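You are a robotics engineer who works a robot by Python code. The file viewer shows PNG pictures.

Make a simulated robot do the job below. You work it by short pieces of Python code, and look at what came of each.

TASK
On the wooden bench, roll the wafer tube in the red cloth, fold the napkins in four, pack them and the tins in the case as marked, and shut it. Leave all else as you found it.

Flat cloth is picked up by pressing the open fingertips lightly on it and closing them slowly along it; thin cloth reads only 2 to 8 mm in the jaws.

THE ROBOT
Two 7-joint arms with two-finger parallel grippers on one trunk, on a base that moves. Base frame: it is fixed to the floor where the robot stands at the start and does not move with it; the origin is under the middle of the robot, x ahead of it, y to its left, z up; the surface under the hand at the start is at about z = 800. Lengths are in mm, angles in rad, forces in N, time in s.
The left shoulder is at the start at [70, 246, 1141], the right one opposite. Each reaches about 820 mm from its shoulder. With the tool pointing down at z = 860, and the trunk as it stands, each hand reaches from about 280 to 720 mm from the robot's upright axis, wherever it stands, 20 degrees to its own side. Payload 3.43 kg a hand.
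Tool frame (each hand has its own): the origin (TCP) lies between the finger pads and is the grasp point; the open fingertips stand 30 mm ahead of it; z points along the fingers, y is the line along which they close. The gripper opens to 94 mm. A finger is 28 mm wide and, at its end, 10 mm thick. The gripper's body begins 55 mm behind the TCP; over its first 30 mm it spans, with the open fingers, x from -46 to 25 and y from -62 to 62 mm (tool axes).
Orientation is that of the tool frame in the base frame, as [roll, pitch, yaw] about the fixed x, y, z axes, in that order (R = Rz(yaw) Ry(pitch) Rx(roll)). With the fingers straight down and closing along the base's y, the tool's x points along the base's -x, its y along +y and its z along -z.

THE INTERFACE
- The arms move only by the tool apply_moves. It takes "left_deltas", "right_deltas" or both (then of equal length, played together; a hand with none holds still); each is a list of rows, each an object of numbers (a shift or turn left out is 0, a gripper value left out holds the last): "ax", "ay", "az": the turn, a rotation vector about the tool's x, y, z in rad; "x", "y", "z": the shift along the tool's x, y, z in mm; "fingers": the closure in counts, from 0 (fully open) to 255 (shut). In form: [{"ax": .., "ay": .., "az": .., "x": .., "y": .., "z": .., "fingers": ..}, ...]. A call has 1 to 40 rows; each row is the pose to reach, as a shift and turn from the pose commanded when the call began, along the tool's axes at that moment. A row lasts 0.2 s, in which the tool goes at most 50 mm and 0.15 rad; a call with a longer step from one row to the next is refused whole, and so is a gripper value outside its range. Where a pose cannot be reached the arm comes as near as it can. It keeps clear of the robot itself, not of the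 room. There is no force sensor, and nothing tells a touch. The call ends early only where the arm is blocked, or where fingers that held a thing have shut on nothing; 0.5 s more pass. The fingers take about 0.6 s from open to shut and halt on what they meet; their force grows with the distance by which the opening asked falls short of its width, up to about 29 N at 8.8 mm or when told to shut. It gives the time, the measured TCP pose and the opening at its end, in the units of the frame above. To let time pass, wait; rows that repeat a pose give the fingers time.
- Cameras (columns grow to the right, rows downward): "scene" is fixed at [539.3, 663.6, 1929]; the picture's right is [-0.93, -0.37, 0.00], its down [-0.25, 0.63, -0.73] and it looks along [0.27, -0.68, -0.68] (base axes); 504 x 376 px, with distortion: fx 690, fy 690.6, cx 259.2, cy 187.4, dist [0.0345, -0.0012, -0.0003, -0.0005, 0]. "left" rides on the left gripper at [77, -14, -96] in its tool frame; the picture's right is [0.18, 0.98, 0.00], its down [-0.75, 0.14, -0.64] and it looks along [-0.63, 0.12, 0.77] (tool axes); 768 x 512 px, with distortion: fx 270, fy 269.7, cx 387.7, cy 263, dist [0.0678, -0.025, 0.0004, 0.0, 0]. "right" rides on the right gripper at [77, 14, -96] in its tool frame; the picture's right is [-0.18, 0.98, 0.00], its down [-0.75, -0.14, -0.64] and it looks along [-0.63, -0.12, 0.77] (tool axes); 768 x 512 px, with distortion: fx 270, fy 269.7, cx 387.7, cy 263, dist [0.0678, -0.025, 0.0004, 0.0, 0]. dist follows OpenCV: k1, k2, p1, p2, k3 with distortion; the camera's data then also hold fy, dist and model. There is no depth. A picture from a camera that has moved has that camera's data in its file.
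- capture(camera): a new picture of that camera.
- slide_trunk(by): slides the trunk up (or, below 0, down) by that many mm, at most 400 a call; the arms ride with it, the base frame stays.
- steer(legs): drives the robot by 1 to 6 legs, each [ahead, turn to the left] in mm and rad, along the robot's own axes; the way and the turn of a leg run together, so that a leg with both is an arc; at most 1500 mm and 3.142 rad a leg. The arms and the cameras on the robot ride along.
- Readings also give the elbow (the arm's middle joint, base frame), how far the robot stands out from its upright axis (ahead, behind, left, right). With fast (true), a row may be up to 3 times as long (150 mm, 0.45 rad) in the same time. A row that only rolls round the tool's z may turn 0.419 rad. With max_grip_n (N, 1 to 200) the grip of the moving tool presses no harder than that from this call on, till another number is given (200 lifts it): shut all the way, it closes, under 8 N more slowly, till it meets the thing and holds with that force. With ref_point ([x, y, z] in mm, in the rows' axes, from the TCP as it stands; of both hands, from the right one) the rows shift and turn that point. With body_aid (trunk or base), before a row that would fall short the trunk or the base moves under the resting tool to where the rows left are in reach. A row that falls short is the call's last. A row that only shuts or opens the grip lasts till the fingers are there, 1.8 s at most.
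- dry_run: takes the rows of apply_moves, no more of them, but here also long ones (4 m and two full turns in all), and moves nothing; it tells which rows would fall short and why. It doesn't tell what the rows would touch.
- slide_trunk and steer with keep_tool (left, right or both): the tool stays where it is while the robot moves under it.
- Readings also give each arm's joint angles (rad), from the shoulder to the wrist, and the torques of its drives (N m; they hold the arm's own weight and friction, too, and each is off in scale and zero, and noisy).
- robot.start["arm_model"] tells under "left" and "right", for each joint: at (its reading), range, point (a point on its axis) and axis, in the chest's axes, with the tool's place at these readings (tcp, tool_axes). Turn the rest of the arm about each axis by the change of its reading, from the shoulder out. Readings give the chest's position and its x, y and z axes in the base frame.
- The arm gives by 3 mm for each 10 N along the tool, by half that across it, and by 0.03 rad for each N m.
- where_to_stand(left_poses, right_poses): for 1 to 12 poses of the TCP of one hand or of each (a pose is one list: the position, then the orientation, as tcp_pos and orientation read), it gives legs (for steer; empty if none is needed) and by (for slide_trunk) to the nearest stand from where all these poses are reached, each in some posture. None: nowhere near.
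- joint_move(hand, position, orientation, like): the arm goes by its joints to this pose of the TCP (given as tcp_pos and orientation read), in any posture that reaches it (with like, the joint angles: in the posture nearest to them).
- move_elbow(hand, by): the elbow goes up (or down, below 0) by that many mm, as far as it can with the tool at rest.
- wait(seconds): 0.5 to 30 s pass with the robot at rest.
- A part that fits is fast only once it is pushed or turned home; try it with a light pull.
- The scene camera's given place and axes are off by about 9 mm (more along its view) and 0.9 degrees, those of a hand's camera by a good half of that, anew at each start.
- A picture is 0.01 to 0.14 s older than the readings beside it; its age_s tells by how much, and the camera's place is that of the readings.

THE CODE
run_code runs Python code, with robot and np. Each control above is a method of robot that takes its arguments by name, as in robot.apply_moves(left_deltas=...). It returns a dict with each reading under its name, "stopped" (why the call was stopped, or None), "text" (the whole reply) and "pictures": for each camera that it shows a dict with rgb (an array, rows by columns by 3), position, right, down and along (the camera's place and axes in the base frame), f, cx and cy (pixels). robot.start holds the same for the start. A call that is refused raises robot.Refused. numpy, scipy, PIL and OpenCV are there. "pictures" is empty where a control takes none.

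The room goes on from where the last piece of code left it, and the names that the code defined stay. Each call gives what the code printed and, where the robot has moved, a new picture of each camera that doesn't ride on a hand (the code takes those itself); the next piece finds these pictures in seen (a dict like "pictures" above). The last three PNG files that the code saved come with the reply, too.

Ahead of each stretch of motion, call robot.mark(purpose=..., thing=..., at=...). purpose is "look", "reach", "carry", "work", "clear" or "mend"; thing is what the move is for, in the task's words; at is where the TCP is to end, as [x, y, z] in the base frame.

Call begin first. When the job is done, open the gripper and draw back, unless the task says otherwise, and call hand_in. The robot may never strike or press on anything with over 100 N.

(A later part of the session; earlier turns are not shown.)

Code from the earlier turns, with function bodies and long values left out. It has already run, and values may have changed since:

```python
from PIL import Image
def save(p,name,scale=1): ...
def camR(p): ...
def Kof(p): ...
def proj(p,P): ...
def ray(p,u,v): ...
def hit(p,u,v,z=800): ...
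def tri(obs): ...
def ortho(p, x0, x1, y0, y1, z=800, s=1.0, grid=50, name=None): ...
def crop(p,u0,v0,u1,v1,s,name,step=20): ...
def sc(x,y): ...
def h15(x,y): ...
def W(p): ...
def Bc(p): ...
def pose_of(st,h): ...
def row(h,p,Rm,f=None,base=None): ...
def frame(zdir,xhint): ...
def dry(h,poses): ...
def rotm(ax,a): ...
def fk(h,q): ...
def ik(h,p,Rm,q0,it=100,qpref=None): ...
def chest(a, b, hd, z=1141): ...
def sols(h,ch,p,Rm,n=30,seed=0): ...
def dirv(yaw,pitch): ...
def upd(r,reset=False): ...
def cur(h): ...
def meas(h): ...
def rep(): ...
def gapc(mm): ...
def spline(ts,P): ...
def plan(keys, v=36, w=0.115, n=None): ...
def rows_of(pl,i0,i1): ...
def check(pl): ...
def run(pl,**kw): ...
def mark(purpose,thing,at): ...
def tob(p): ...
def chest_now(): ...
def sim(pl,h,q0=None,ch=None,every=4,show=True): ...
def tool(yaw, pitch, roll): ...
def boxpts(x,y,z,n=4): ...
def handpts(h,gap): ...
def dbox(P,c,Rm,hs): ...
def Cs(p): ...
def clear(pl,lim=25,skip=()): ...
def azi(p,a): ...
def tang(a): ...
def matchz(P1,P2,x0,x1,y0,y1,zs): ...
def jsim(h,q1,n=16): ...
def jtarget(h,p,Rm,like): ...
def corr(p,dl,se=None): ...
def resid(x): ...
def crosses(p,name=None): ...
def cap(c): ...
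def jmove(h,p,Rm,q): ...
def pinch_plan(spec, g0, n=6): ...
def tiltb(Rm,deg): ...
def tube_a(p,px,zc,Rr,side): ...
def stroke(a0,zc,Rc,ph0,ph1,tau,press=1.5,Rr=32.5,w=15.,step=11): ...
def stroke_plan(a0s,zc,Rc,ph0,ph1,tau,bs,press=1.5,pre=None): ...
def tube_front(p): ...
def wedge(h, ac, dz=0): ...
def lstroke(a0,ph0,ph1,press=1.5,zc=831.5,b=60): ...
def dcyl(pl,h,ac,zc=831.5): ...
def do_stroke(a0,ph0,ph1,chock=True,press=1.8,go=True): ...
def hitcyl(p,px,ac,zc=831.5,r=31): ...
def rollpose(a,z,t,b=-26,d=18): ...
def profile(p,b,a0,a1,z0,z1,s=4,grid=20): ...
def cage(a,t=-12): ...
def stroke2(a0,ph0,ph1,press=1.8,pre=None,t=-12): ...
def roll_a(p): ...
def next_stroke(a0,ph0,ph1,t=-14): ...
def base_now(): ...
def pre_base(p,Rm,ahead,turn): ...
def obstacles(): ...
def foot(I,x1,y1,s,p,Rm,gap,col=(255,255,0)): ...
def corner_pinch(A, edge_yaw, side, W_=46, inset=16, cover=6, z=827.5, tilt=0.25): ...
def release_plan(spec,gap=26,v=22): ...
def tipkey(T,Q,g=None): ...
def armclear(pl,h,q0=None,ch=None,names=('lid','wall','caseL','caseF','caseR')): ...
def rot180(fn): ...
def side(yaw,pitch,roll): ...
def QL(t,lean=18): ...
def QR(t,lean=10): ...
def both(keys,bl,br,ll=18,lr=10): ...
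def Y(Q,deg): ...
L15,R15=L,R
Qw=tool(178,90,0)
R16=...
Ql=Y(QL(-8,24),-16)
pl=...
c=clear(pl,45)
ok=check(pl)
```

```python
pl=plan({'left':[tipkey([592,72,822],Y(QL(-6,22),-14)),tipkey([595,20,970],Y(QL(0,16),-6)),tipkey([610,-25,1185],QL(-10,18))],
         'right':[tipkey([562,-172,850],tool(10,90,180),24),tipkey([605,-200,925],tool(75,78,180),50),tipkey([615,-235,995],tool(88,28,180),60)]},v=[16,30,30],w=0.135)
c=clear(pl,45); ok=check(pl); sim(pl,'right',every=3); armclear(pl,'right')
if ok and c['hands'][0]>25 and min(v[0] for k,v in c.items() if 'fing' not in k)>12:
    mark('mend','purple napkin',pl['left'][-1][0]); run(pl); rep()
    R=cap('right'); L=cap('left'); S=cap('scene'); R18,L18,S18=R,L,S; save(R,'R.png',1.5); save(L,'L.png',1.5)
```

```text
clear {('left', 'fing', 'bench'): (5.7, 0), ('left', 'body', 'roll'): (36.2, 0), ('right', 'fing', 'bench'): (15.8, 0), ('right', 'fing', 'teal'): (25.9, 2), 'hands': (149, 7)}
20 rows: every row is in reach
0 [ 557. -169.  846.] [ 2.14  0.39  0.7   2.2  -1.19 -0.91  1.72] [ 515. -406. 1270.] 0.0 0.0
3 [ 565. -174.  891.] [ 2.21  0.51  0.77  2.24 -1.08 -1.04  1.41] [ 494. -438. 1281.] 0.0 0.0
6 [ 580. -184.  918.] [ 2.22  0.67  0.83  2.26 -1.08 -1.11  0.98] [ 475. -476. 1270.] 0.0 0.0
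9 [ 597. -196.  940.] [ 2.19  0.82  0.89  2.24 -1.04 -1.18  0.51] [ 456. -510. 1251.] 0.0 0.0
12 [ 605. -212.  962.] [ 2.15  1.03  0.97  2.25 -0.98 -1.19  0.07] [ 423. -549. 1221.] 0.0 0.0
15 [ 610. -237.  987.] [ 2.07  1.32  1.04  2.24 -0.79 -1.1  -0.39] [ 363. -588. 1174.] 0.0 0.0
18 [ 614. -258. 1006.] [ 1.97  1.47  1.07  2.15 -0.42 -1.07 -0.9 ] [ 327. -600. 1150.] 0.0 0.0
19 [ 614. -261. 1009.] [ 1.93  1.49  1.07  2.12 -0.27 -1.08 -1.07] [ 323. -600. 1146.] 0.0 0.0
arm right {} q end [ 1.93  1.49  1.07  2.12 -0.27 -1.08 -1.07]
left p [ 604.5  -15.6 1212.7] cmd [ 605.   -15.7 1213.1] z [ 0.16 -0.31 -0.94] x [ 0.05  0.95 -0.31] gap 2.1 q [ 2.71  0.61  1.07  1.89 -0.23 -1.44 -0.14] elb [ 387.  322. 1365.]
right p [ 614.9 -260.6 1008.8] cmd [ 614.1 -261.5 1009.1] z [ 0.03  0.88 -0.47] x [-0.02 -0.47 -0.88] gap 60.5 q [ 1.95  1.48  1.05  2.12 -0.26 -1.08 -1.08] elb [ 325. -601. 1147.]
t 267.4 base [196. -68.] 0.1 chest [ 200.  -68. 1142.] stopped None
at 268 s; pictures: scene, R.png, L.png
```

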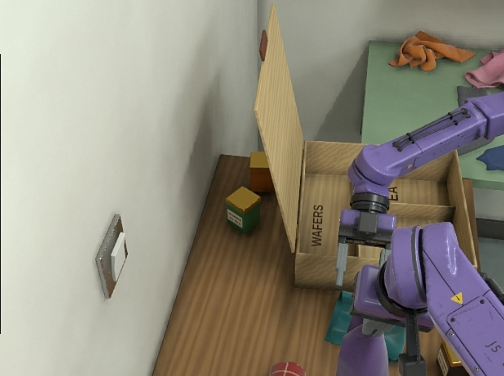

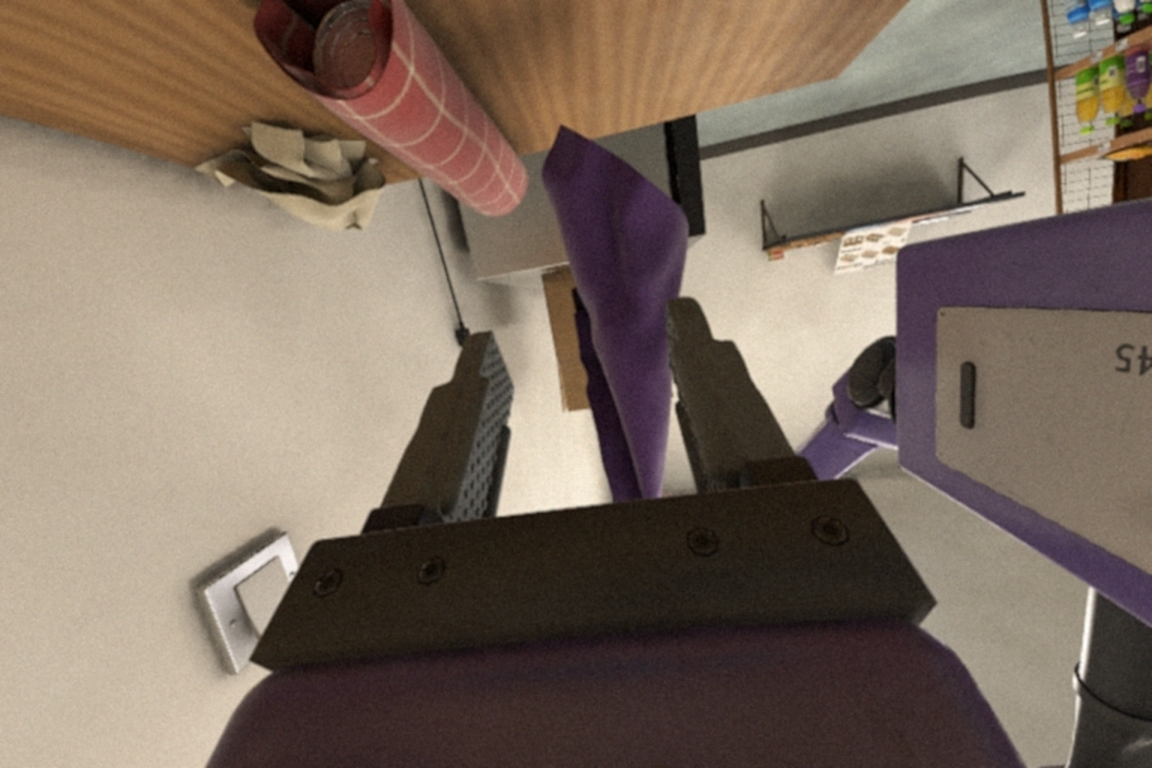

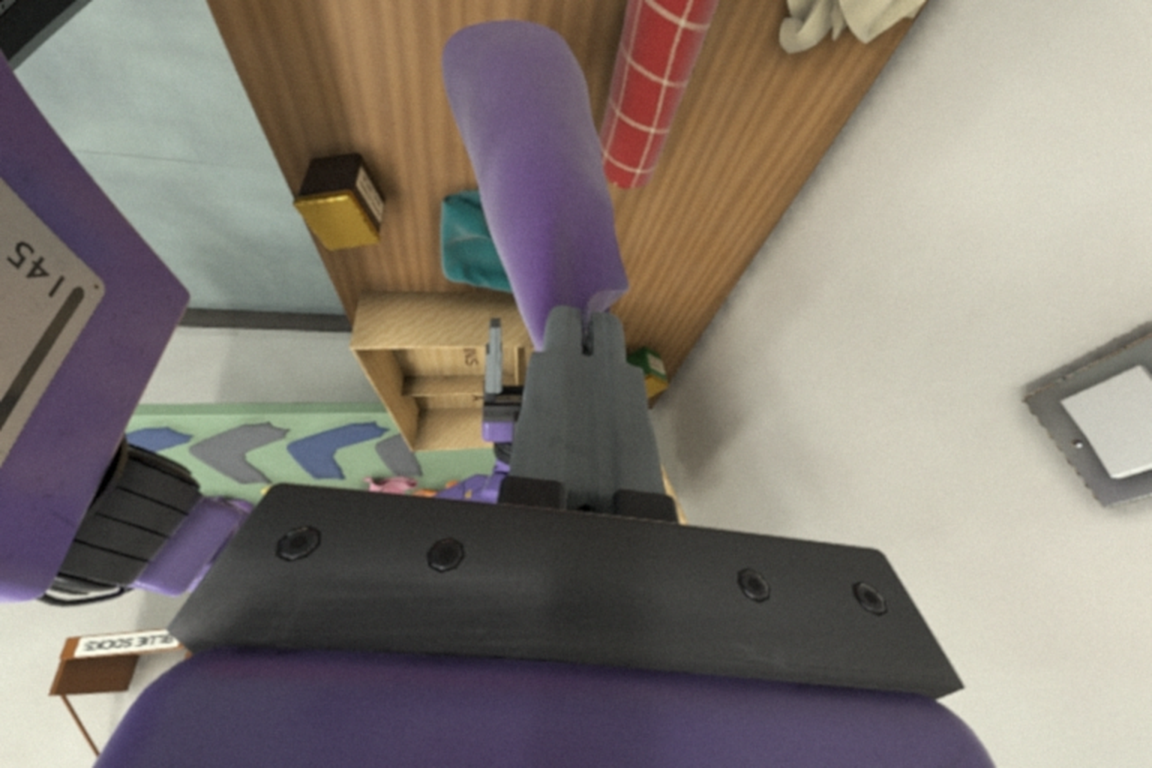

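```python
def bright(fn,g=0.55):
    I=np.asarray(Image.open(fn).convert('RGB'))/255.; Image.fromarray((255*I**g).astype(np.uint8)).save(fn)
pl=plan({'left':[tipkey([612,-40,1188],Y(QL(-14,10),-80))]},v=30,w=0.12)
c=clear(pl,45); ok=check(pl); sim(pl,'left')
if ok:
    mark('mend','purple napkin',pl['left'][-1][0]); run(pl); rep()
    R=cap('right'); L=cap('left'); S=cap('scene'); R19,L19,S19=R,L,S; crop(R,300,60,520,350,3.6,'c1.png',10); bright('c1.png'); save(L,'L.png',1.5)
```

```text
clear {}
12 rows: every row is in reach
0 [ 606.  -16. 1213.] [ 2.67  0.62  1.1   1.87 -0.23 -1.47 -0.25] [ 395.  324. 1359.] 0.0 0.0
4 [ 609.  -22. 1215.] [ 2.51  0.62  1.23  1.79 -0.18 -1.6  -0.64] [ 425.  323. 1340.] 0.0 0.0
8 [ 614.  -29. 1216.] [ 2.38  0.56  1.34  1.68 -0.12 -1.78 -1.  ] [ 453.  309. 1326.] 0.0 0.0
11 [ 616.  -32. 1217.] [ 2.31  0.51  1.41  1.6  -0.06 -1.93 -1.25] [ 470.  296. 1317.] 0.0 0.0
left p [ 616.4  -31.8 1215.8] cmd [ 615.9  -32.1 1216.7] z [-0.13 -0.26 -0.96] x [ 0.98  0.13 -0.17] gap 2.0 q [ 2.32  0.51  1.39  1.6  -0.06 -1.92 -1.26] elb [ 468.  295. 1319.]
right p [ 615.  -260.6 1008.7] cmd [ 614.1 -261.5 1009.1] z [ 0.03  0.88 -0.47] x [-0.02 -0.47 -0.88] gap 60.5 q [ 1.95  1.48  1.05  2.12 -0.27 -1.08 -1.08] elb [ 325. -601. 1147.]
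t 273.3 base [196. -68.] 0.1 chest [ 200.  -68. 1142.] stopped None
at 273 s; pictures: scene, c1.png, L.png
```

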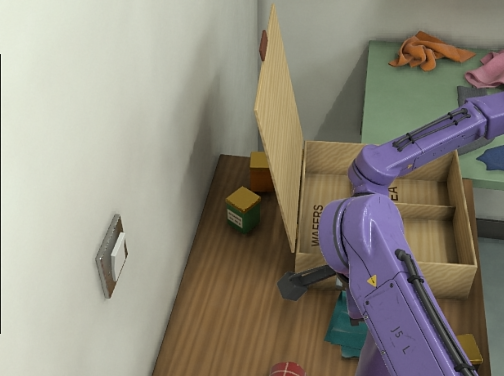

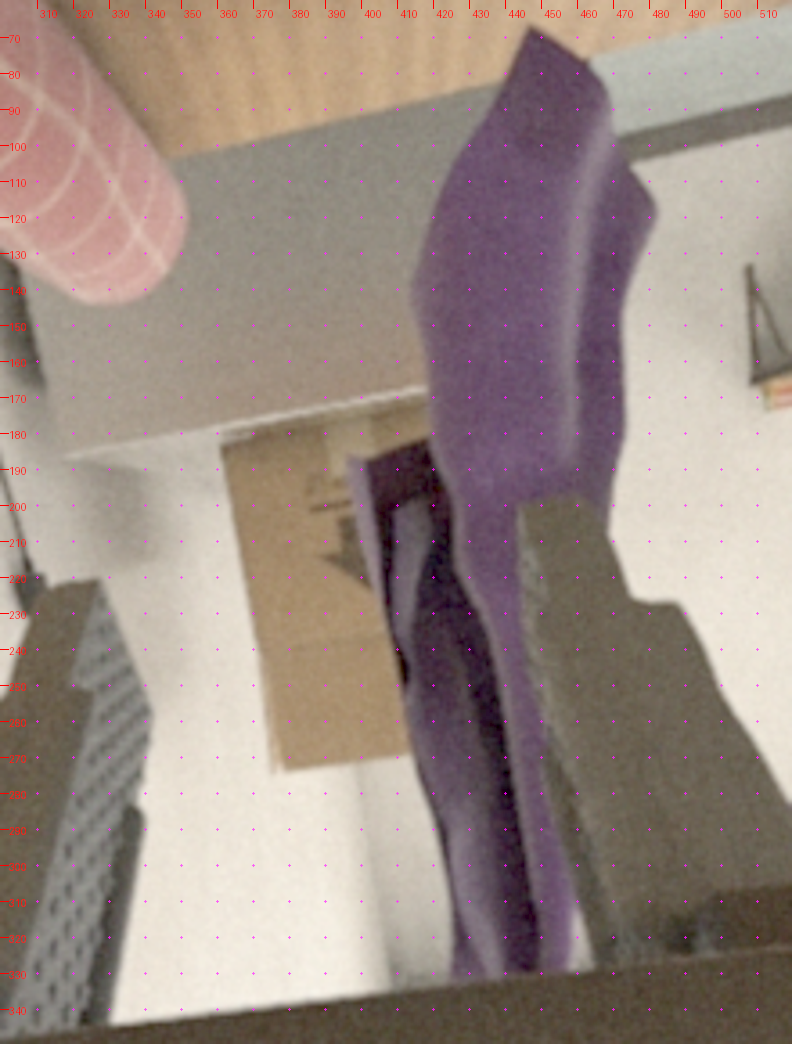

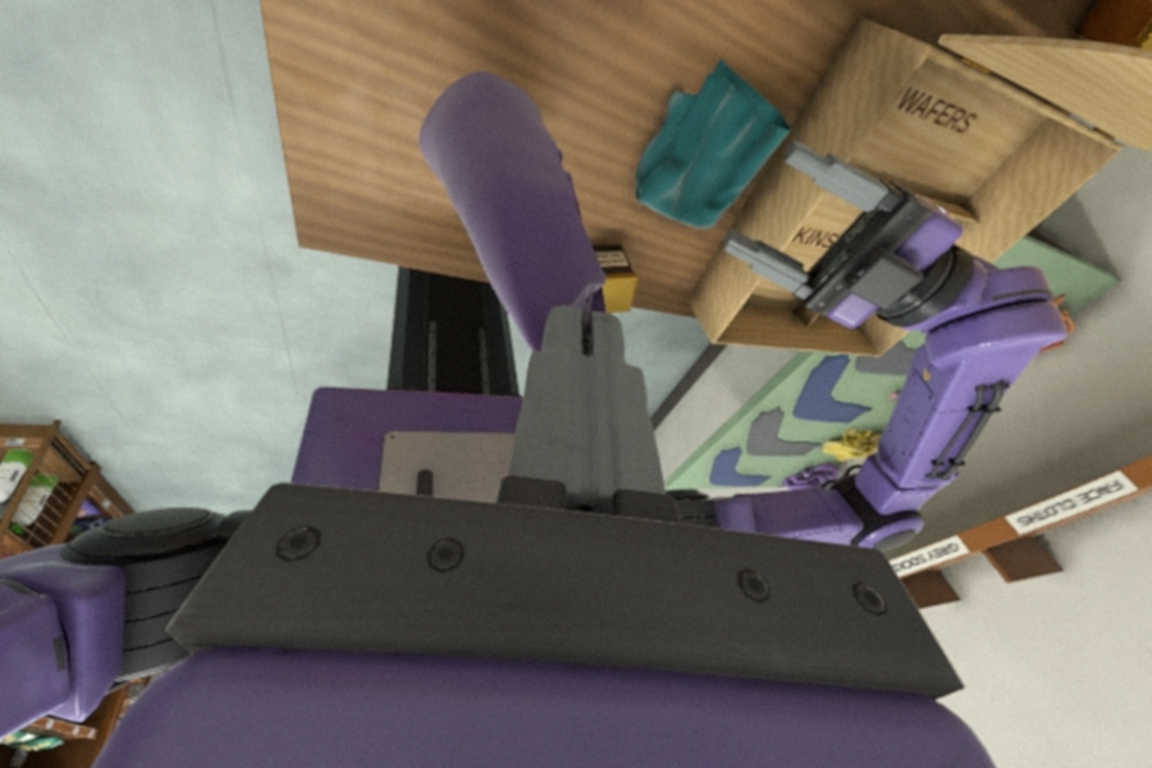

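```python
def hitb(p,u,v,b):
    d=ray(p,u,v); return p['position']+d*(b-p['position'][1])/d[1]
for uv in [(447,67),(481,116),(415,140),(397,187),(419,181),(425,210),(412,200),(440,330)]:
    P=np.array([hitb(R19,*uv,b) for b in (-100,-60,-20)]); print(uv,P.round().tolist(),proj(L19,P).round().tolist())
crop(R18,330,60,490,350,3.6,'c2.png',10); bright('c2.png'); crop(L19,260,30,440,250,4.5,'c3.png',10); bright('c3.png')
```

```text
(447, 67) [[557.0, -100.0, 873.0], [551.0, -60.0, 858.0], [546.0, -20.0, 842.0]] [[367.0, 107.0], [338.0, 98.0], [308.0, 88.0]]
(481, 116) [[531.0, -100.0, 919.0], [522.0, -60.0, 910.0], [513.0, -20.0, 900.0]] [[367.0, 141.0], [337.0, 136.0], [306.0, 132.0]]
(415, 140) [[593.0, -100.0, 927.0], [593.0, -60.0, 919.0], [592.0, -20.0, 911.0]] [[383.0, 96.0], [350.0, 82.0], [315.0, 68.0]]
(397, 187) [[617.0, -100.0, 966.0], [620.0, -60.0, 964.0], [623.0, -20.0, 962.0]] [[397.0, 87.0], [362.0, 70.0], [323.0, 51.0]]
(419, 181) [[594.0, -100.0, 965.0], [594.0, -60.0, 962.0], [594.0, -20.0, 959.0]] [[390.0, 108.0], [356.0, 97.0], [318.0, 84.0]]
(425, 210) [[592.0, -100.0, 994.0], [592.0, -60.0, 995.0], [591.0, -20.0, 997.0]] [[395.0, 123.0], [360.0, 113.0], [320.0, 102.0]]
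(412, 200) [[604.0, -100.0, 982.0], [605.0, -60.0, 981.0], [606.0, -20.0, 981.0]] [[396.0, 106.0], [361.0, 93.0], [321.0, 79.0]]
(440, 330) [[594.0, -100.0, 1128.0], [594.0, -60.0, 1148.0], [593.0, -20.0, 1169.0]] [[432.0, 200.0], [392.0, 210.0], [338.0, 224.0]]
at 273 s; pictures: c2.png, c3.png
```

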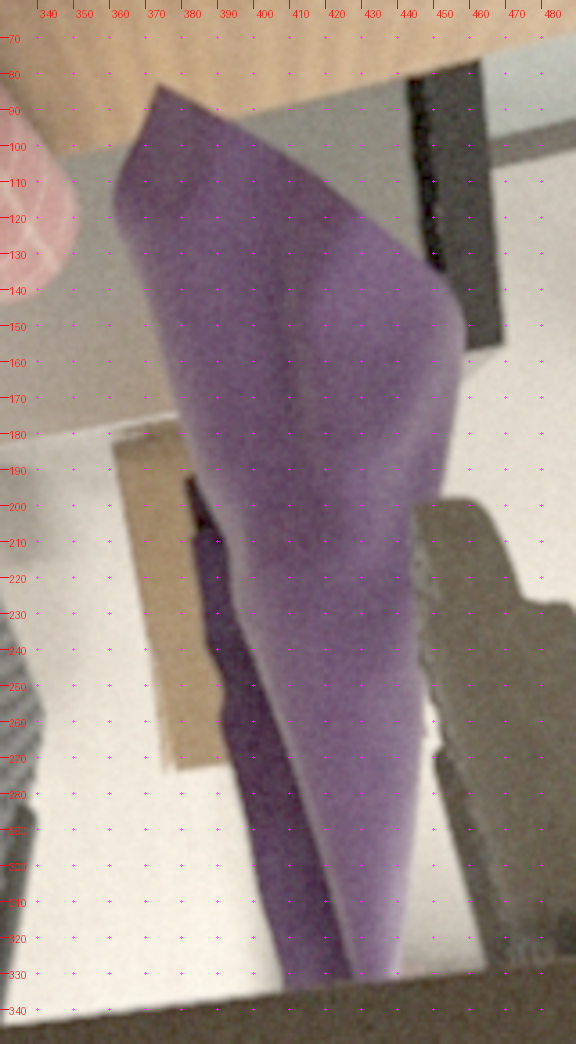

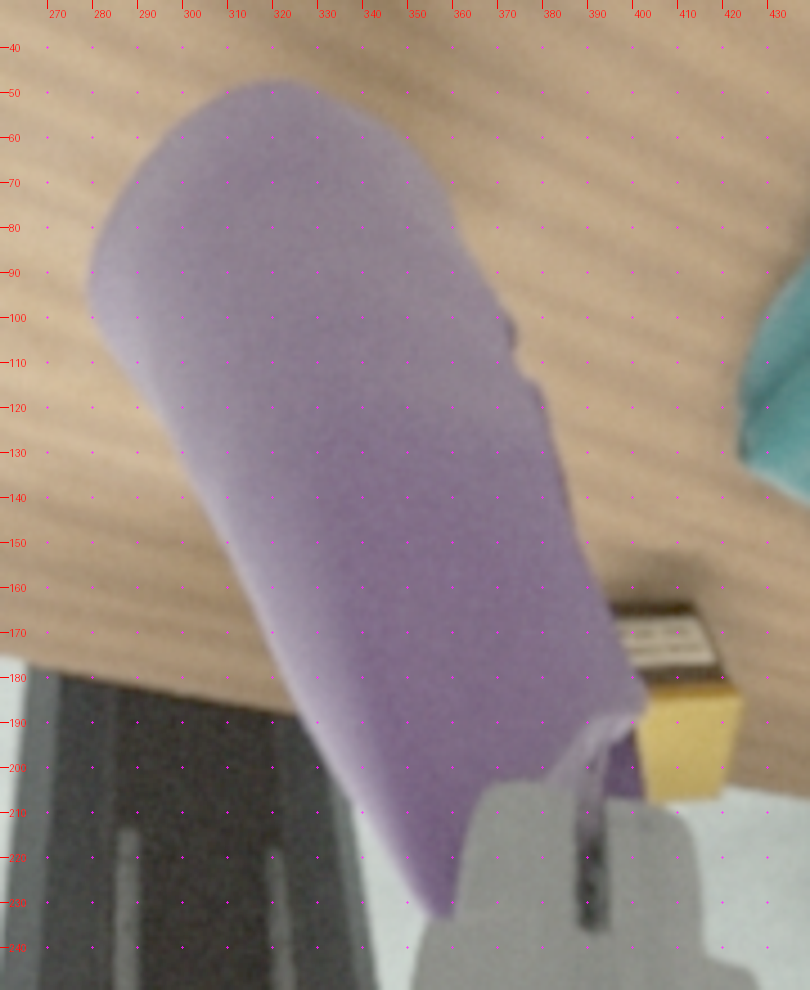

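```python
Qg=tool(92,12,180)
pl=plan({'right':[tipkey([622,-112,984],Qg,44)]},v=26)
c=clear(pl,45); ok=check(pl); armclear(pl,'right')
if ok:
    mark('mend','purple napkin',pl['right'][-1][0]); run(pl); rep()
    R=cap('right'); L=cap('left'); R20,L20=R,L; crop(R,270,20,530,330,3.4,'c1.png',10); bright('c1.png'); crop(L,260,20,480,250,4.5,'c3.png',10); bright('c3.png')
```

```text
clear {}
5 rows: every row is in reach
arm right {} q end [ 1.64  1.13  1.16  2.05  0.13 -0.76 -1.64]
left p [ 616.4  -31.8 1216. ] cmd [ 615.9  -32.1 1216.7] z [-0.13 -0.27 -0.95] x [ 0.98  0.13 -0.17] gap 2.0 q [ 2.32  0.51  1.39  1.6  -0.06 -1.92 -1.26] elb [ 467.  295. 1319.]
right p [ 623.9 -140.4  989.7] cmd [ 623.  -141.3  990.2] z [-0.03  0.98 -0.22] x [ 0.   -0.22 -0.98] gap 44.5 q [ 1.65  1.13  1.15  2.05  0.13 -0.75 -1.63] elb [ 420. -564. 1141.]
t 277.8 base [196. -68.] 0.1 chest [ 200.  -68. 1142.] stopped None
at 278 s; pictures: scene, c1.png, c3.png
```

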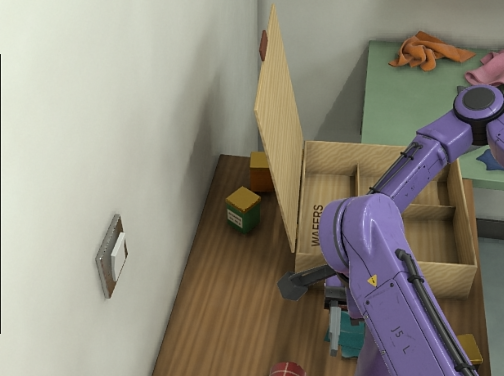

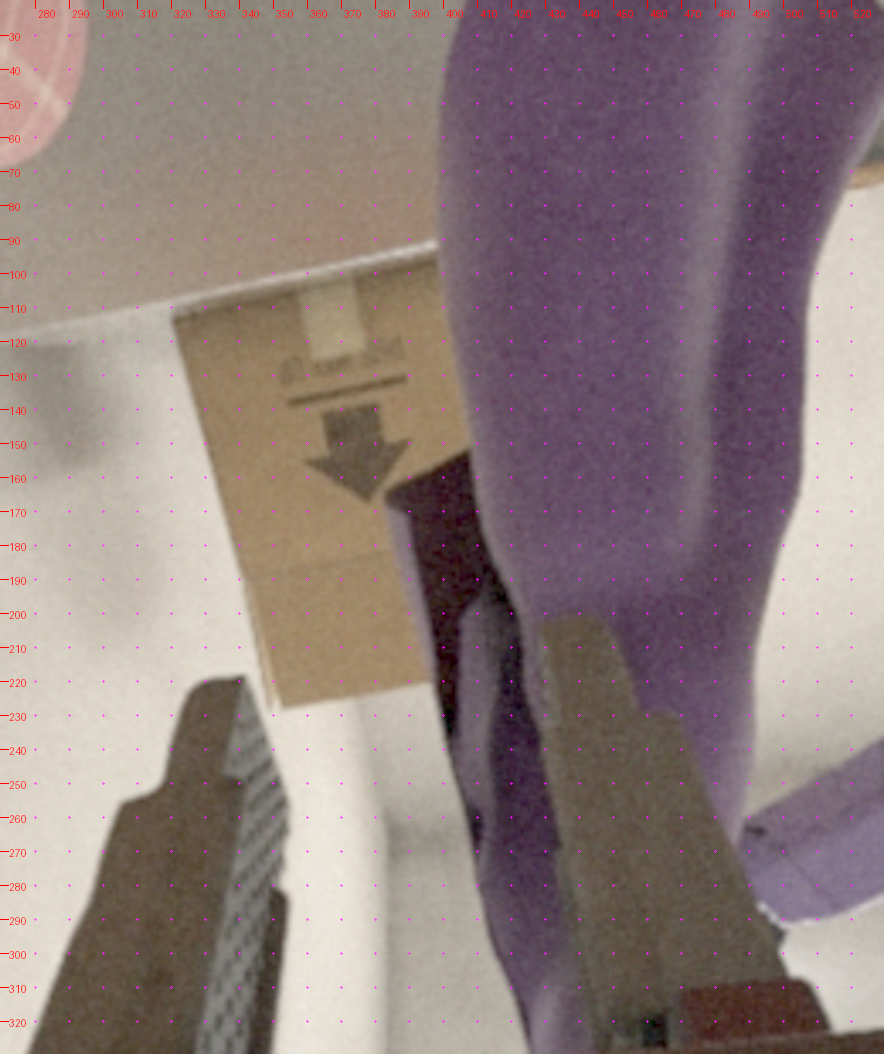

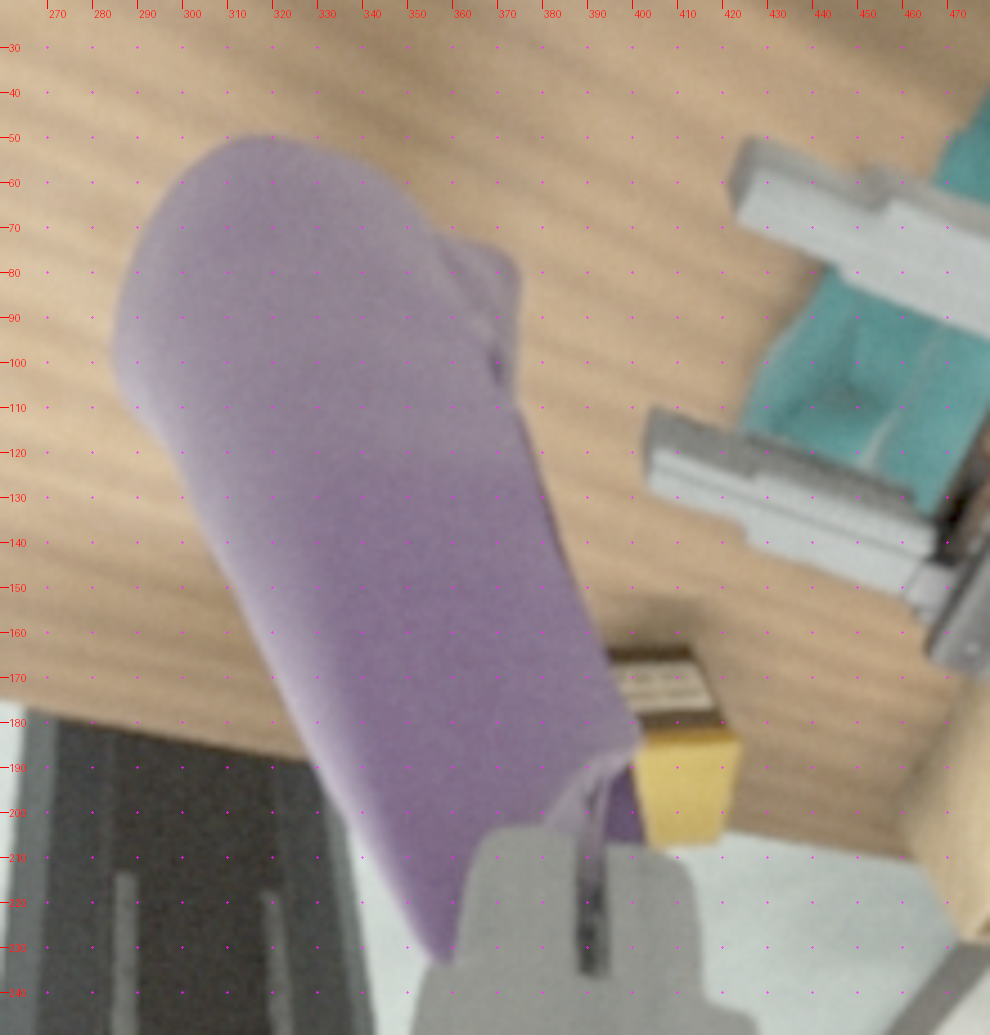

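```python
print(tri([(R19,402,188),(R20,390,168)]), tri([(R19,396,186),(R20,383,165)]))
for uv in [(383,165),(390,168),(396,220),(408,152),(399,60),(412,180),(410,200)]:
    P=np.array([hitb(R20,*uv,b) for b in (-80,-60,-40,-20)]); print(uv,P.round().tolist(),proj(L20,P).round().tolist())
R=cap('right'); L=cap('left'); print(np.abs(R['rgb'].astype(float)-R20['rgb']).mean())
crop(L,320,40,420,140,9,'c3.png',10); I=np.asarray(Image.open('c3.png').convert('RGB')).astype(float); Image.fromarray(np.clip((I-50)*3,0,255).astype(np.uint8)).save('c3.png')
```

```text
(array([616.66, -31.63, 964.71]), [0.7, 0.7]) (array([622.44, -36.03, 961.14]), [0.3, 0.3])
(383, 165) [[620.0, -80.0, 955.0], [621.0, -60.0, 958.0], [622.0, -40.0, 961.0], [623.0, -20.0, 963.0]] [[379.0, 73.0], [362.0, 66.0], [343.0, 59.0], [323.0, 51.0]]
(390, 168) [[616.0, -80.0, 958.0], [617.0, -60.0, 961.0], [617.0, -40.0, 964.0], [618.0, -20.0, 967.0]] [[378.0, 78.0], [361.0, 72.0], [342.0, 66.0], [322.0, 59.0]]
(396, 220) [[618.0, -80.0, 991.0], [619.0, -60.0, 998.0], [620.0, -40.0, 1005.0], [620.0, -20.0, 1011.0]] [[385.0, 89.0], [367.0, 85.0], [348.0, 79.0], [326.0, 74.0]]
(408, 152) [[604.0, -80.0, 951.0], [603.0, -60.0, 953.0], [602.0, -40.0, 955.0], [601.0, -20.0, 957.0]] [[374.0, 88.0], [356.0, 84.0], [338.0, 79.0], [319.0, 75.0]]
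(399, 60) [[602.0, -80.0, 907.0], [601.0, -60.0, 904.0], [600.0, -40.0, 902.0], [599.0, -20.0, 899.0]] [[367.0, 75.0], [350.0, 69.0], [333.0, 63.0], [315.0, 57.0]]
(412, 180) [[604.0, -80.0, 967.0], [603.0, -60.0, 971.0], [602.0, -40.0, 975.0], [601.0, -20.0, 979.0]] [[376.0, 95.0], [359.0, 91.0], [340.0, 87.0], [320.0, 83.0]]
(410, 200) [[607.0, -80.0, 979.0], [606.0, -60.0, 985.0], [606.0, -40.0, 990.0], [605.0, -20.0, 996.0]] [[379.0, 96.0], [362.0, 93.0], [343.0, 90.0], [322.0, 86.0]]
8.003605312771267
at 278 s; pictures: c3.png
```

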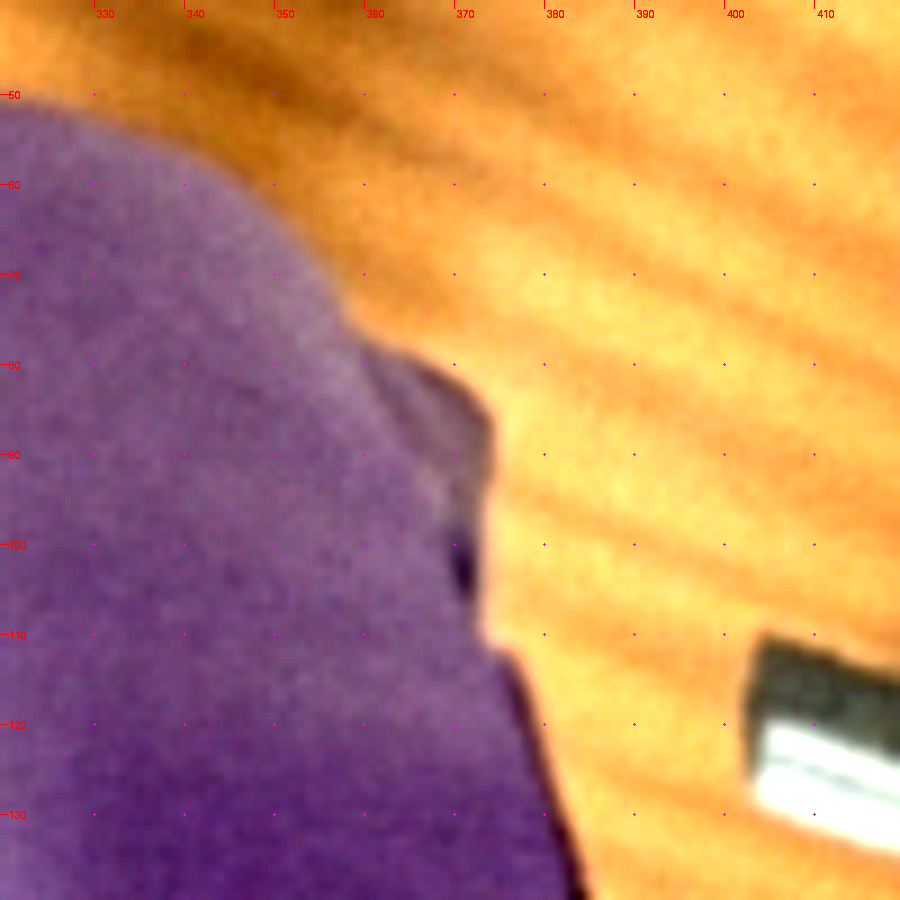

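```python
Qg=tool(81,10,180)
Tg=np.array([627,-28,974.])
pl=plan({'right':[tipkey(Tg-42*Qg[:,2],Qg,26),tipkey(Tg,Qg,26)]},v=[16,12])
c=clear(pl,45); ok=check(pl); armclear(pl,'right')
if ok:
    mark('mend','purple napkin',pl['right'][-1][0]); run(pl); rep()
    R=cap('right'); L=cap('left'); R21,L21=R,L; crop(R,290,100,490,330,4.4,'c1.png',10); bright('c1.png'); crop(L,260,20,480,250,4.5,'c3.png',10); bright('c3.png')
```

```text
clear {}
7 rows: every row is in reach
arm right {} q end [ 1.41  0.96  1.33  2.14  0.18 -0.23 -1.95]
left p [ 616.1  -31.8 1216.1] cmd [ 615.9  -32.1 1216.7] z [-0.13 -0.27 -0.95] x [ 0.98  0.13 -0.17] gap 2.0 q [ 2.32  0.51  1.39  1.6  -0.06 -1.92 -1.26] elb [ 467.  295. 1319.]
right p [623.1 -56.  979. ] cmd [622.4 -57.2 979.2] z [ 0.15  0.97 -0.18] x [-0.03 -0.17 -0.98] gap 26.5 q [ 1.42  0.96  1.33  2.13  0.17 -0.24 -1.93] elb [ 459. -534. 1106.]
t 280.1 base [196. -68.] 0.1 chest [ 200.  -68. 1142.] stopped None
at 280 s; pictures: scene, c1.png, c3.png
```

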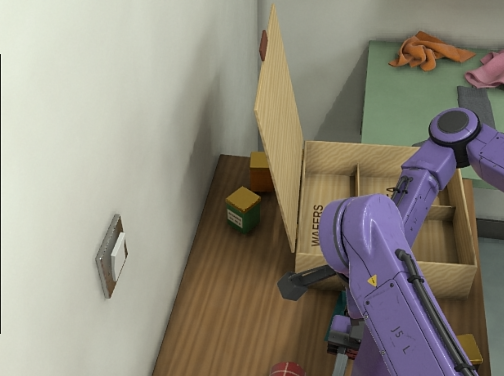

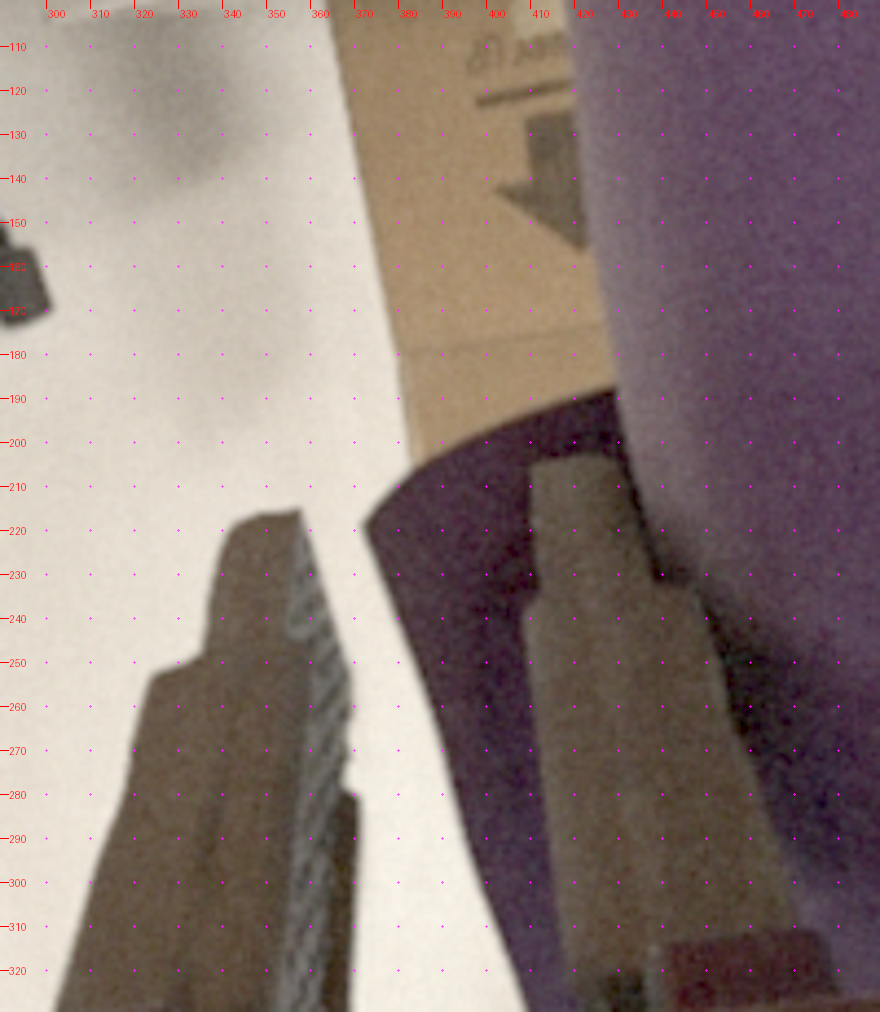

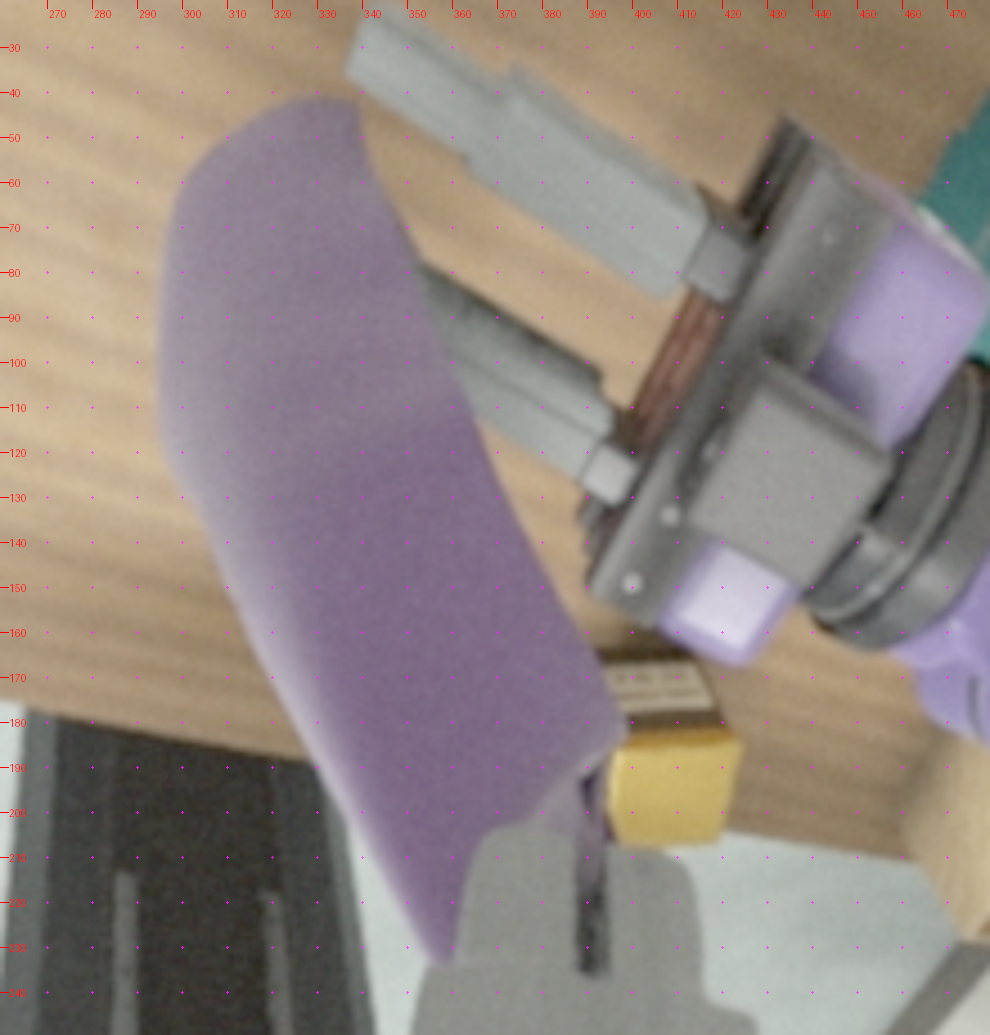

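```python
X,e=tri([(R21,372.5,218),(L21,339,42)]); p,Q=meas('right'); print(X.round(),e,(Q.T@(X-p)).round())
X,e=tri([(R21,385,250),(L21,343,57)]); print(X.round(),e,(Q.T@(X-p)).round())
print(proj(L21,np.array([p+Q@[x,y,30] for x in (-14,14) for y in (-13.2,13.2)])).round(1))
```

```text
[634. -33. 965.] [0.8, 0.8] [ 9. -7. 27.]
[629. -36. 984.] [0.0, 0.0] [-8. -3. 20.]
[[335.8  38.1]
 [325.8  71.2]
 [338.   32.2]
 [328.5  63.4]]
at 280 s; pictures: none, as the robot has not moved
```

```python
p,Q=cur('right')
pl=plan({'right':[(p+Q@[-2,-7,6],Q,24),(p+Q@[-3,-11,22],Q,22)]},v=10)
run(pl); rep()
R=cap('right'); L=cap('left'); R22,L22=R,L; crop(R,290,100,490,330,4.4,'c1.png',10); bright('c1.png'); crop(L,260,0,480,230,4.5,'c3.png',10); bright('c3.png')
```

```text
left p [ 616.1  -31.8 1216.1] cmd [ 615.9  -32.1 1216.7] z [-0.13 -0.27 -0.95] x [ 0.98  0.13 -0.17] gap 2.0 q [ 2.32  0.51  1.39  1.6  -0.06 -1.92 -1.26] elb [ 467.  295. 1319.]
right p [637.3 -36.  978.4] cmd [636.7 -37.  978.3] z [ 0.15  0.97 -0.18] x [-0.03 -0.17 -0.98] gap 23.5 q [ 1.41  0.87  1.35  2.06  0.17 -0.22 -1.93] elb [ 476. -516. 1102.]
t 281.7 base [196. -68.] 0.1 chest [ 200.  -68. 1142.] stopped None
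at 282 s; pictures: scene, c1.png, c3.png
```

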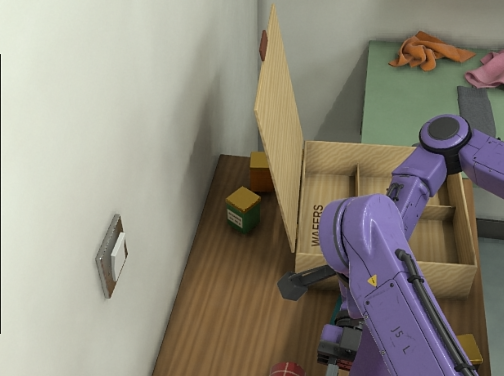

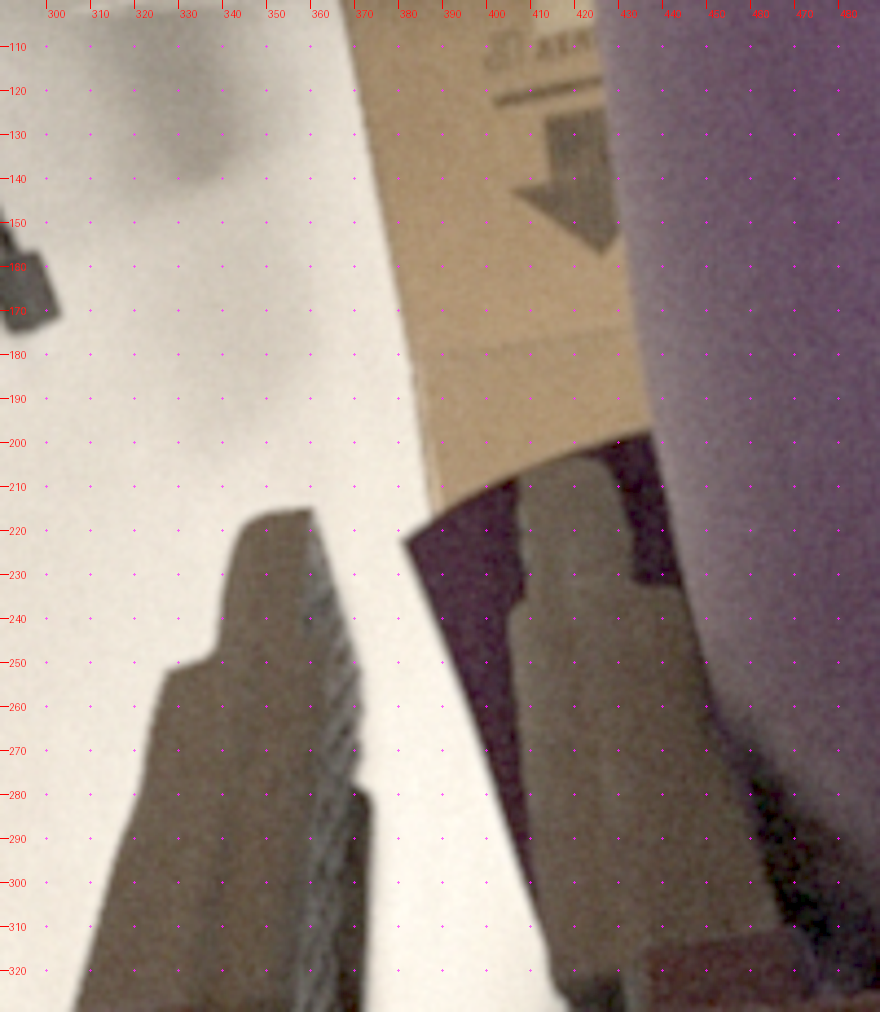

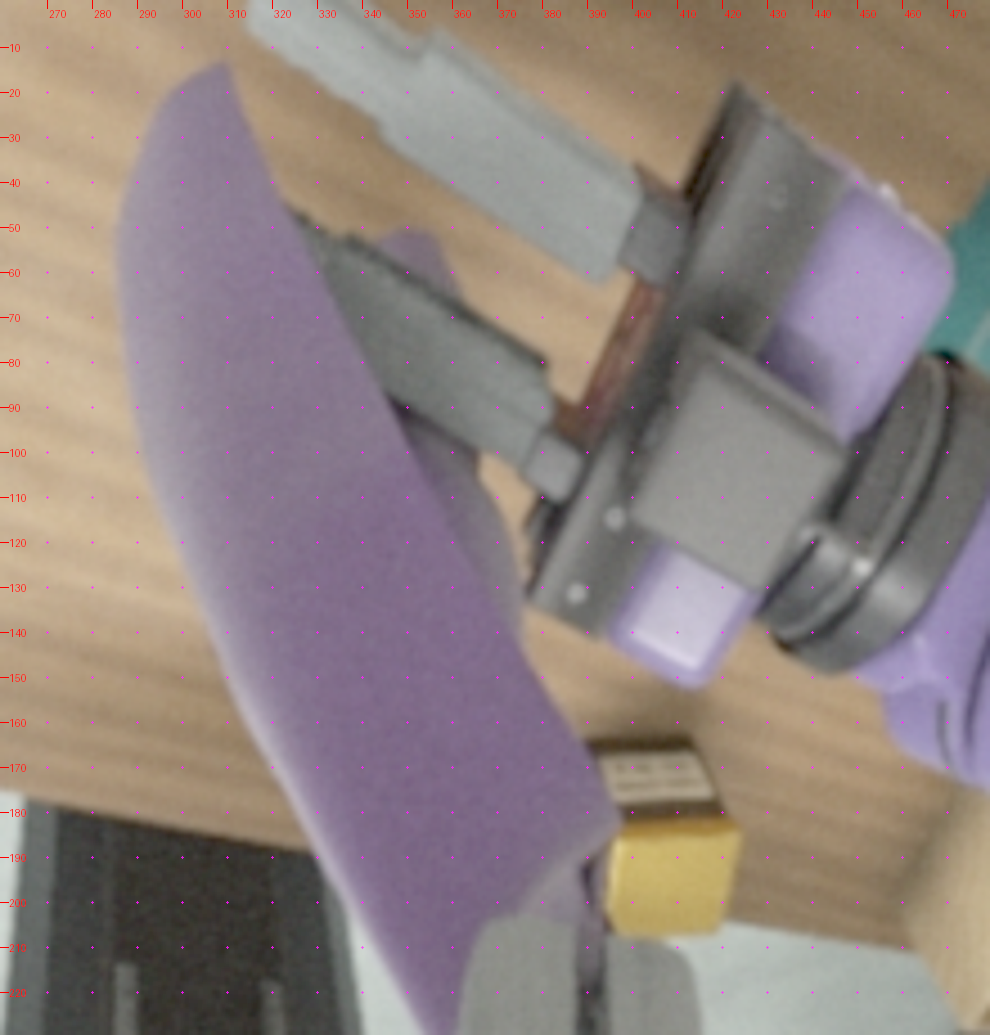

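```python
pl=plan({'right':[tipkey([628,-62,975],tool(88,10,180),28)],'left':[tipkey([612,-40,1190],Y(tool(-90,90,180),-122) if False else rotm([1,0,0],np.radians(-20))@Y(tool(-90,90,180),-122))]},v=12,w=0.1)
print(pl['left'][-1][1].round(2))
c=clear(pl,45); ok=check(pl); sim(pl,'left')
if ok:
    mark('mend','purple napkin',pl['right'][-1][0]); run(pl); rep()
    R=cap('right'); L=cap('left'); R23,L23=R,L; crop(R,290,100,490,330,4.4,'c1.png',10); bright('c1.png'); crop(L,260,0,560,250,3.6,'c3.png',10); bright('c3.png')
```

```text
[[ 0.85 -0.53 -0.  ]
 [-0.5  -0.8  -0.34]
 [ 0.18  0.29 -0.94]]
clear {'hands': (158, 0)}
8 rows: every row is in reach
0 [ 616.  -32. 1217.] [ 2.3   0.52  1.42  1.61 -0.09 -1.91 -1.34] [ 469.  298. 1316.] 0.0 0.0
4 [ 613.  -30. 1218.] [ 2.22  0.58  1.54  1.68 -0.22 -1.89 -1.64] [ 475.  312. 1299.] 0.0 0.0
7 [ 612.  -30. 1218.] [ 2.15  0.62  1.64  1.73 -0.3  -1.87 -1.87] [ 479.  322. 1283.] 0.0 0.0
left p [ 611.8  -29.7 1218.4] cmd [ 612.   -29.7 1218.2] z [-0.   -0.34 -0.94] x [ 0.85 -0.5   0.18] gap 2.0 q [ 2.15  0.62  1.64  1.73 -0.3  -1.87 -1.87] elb [ 479.  323. 1284.]
right p [628.2 -90.6 979.7] cmd [627.  -91.5 980.2] z [ 0.03  0.98 -0.18] x [-0.01 -0.18 -0.98] gap 26.5 q [ 1.52  1.01  1.24  2.05  0.17 -0.53 -1.79] elb [ 448. -544. 1123.]
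t 284.8 base [196. -68.] 0.1 chest [ 200.  -68. 1142.] stopped None
at 285 s; pictures: scene, c1.png, c3.png
```

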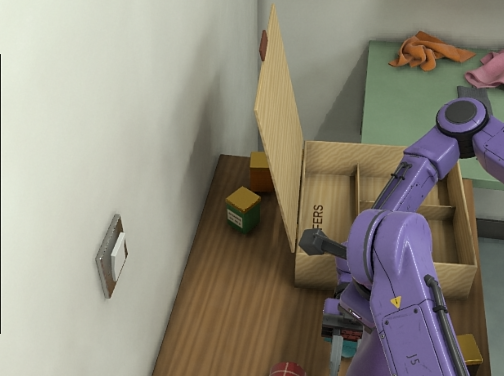

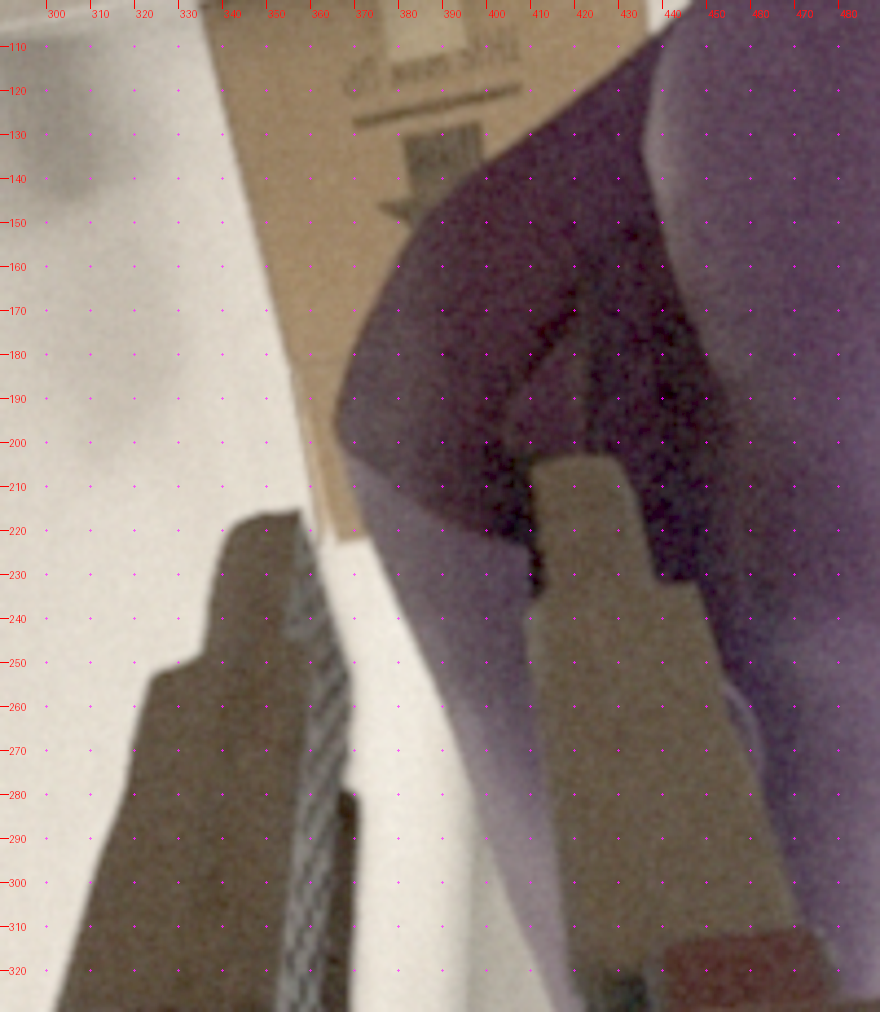

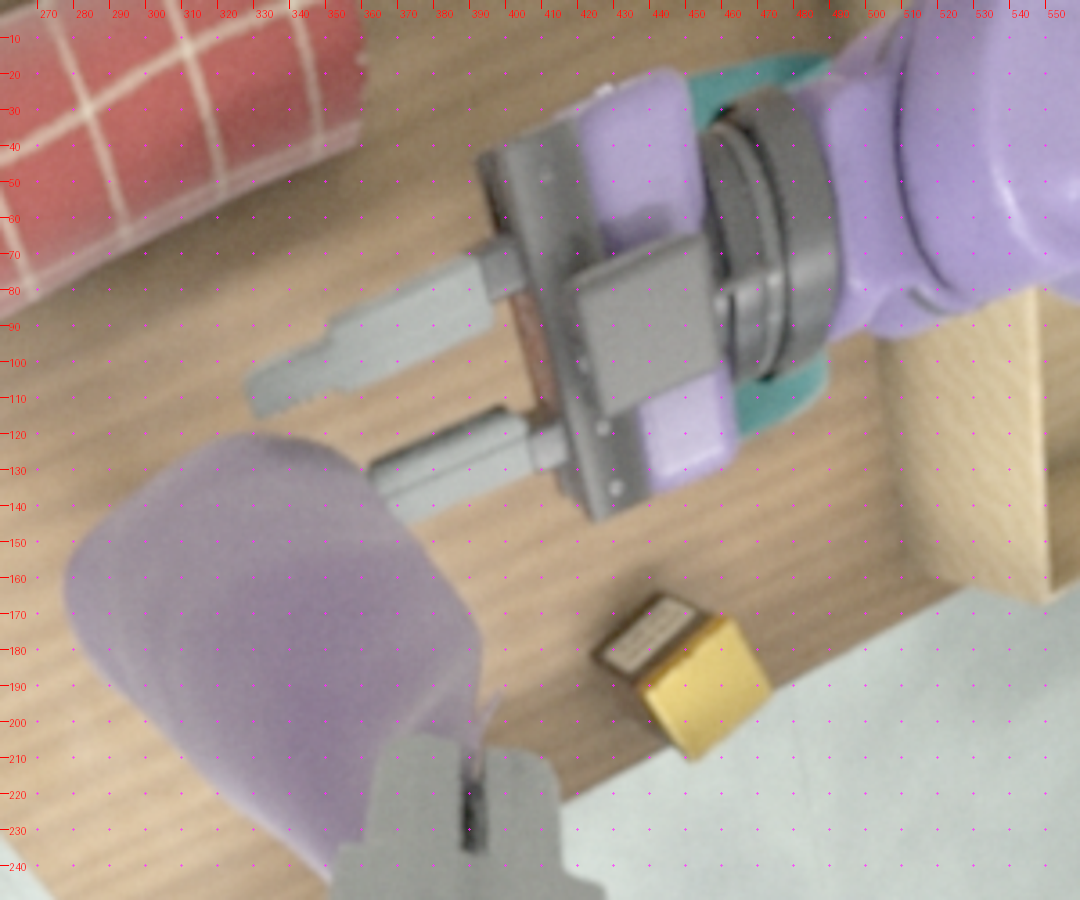

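```python
pl=plan({'right':[tipkey([622,-90,972],tool(88,10,180),32),tipkey([608,-112,975],tool(84,10,180),52)]},v=14,w=0.1)
c=clear(pl,45); ok=check(pl)
if ok:
    mark('mend','purple napkin',pl['right'][-1][0]); run(pl); rep()
    R=cap('right'); L=cap('left'); R24,L24=R,L; crop(R,290,70,520,330,4,'c1.png',10); bright('c1.png'); crop(L,260,50,500,250,4.5,'c3.png',10); bright('c3.png')
```

```text
clear {}
5 rows: every row is in reach
left p [ 612.1  -29.2 1218.2] cmd [ 612.   -29.7 1218.2] z [-0.   -0.34 -0.94] x [ 0.85 -0.49  0.18] gap 2.0 q [ 2.16  0.62  1.64  1.73 -0.3  -1.87 -1.87] elb [ 479.  323. 1284.]
right p [ 606.1 -140.2  980.1] cmd [ 604.9 -141.4  980.2] z [ 0.1   0.98 -0.18] x [-0.02 -0.18 -0.98] gap 52.4 q [ 1.54  1.23  1.19  2.19  0.13 -0.55 -1.8 ] elb [ 394. -577. 1127.]
t 288.0 base [196. -68.] 0.1 chest [ 200.  -68. 1142.] stopped None
at 288 s; pictures: scene, c1.png, c3.png
```

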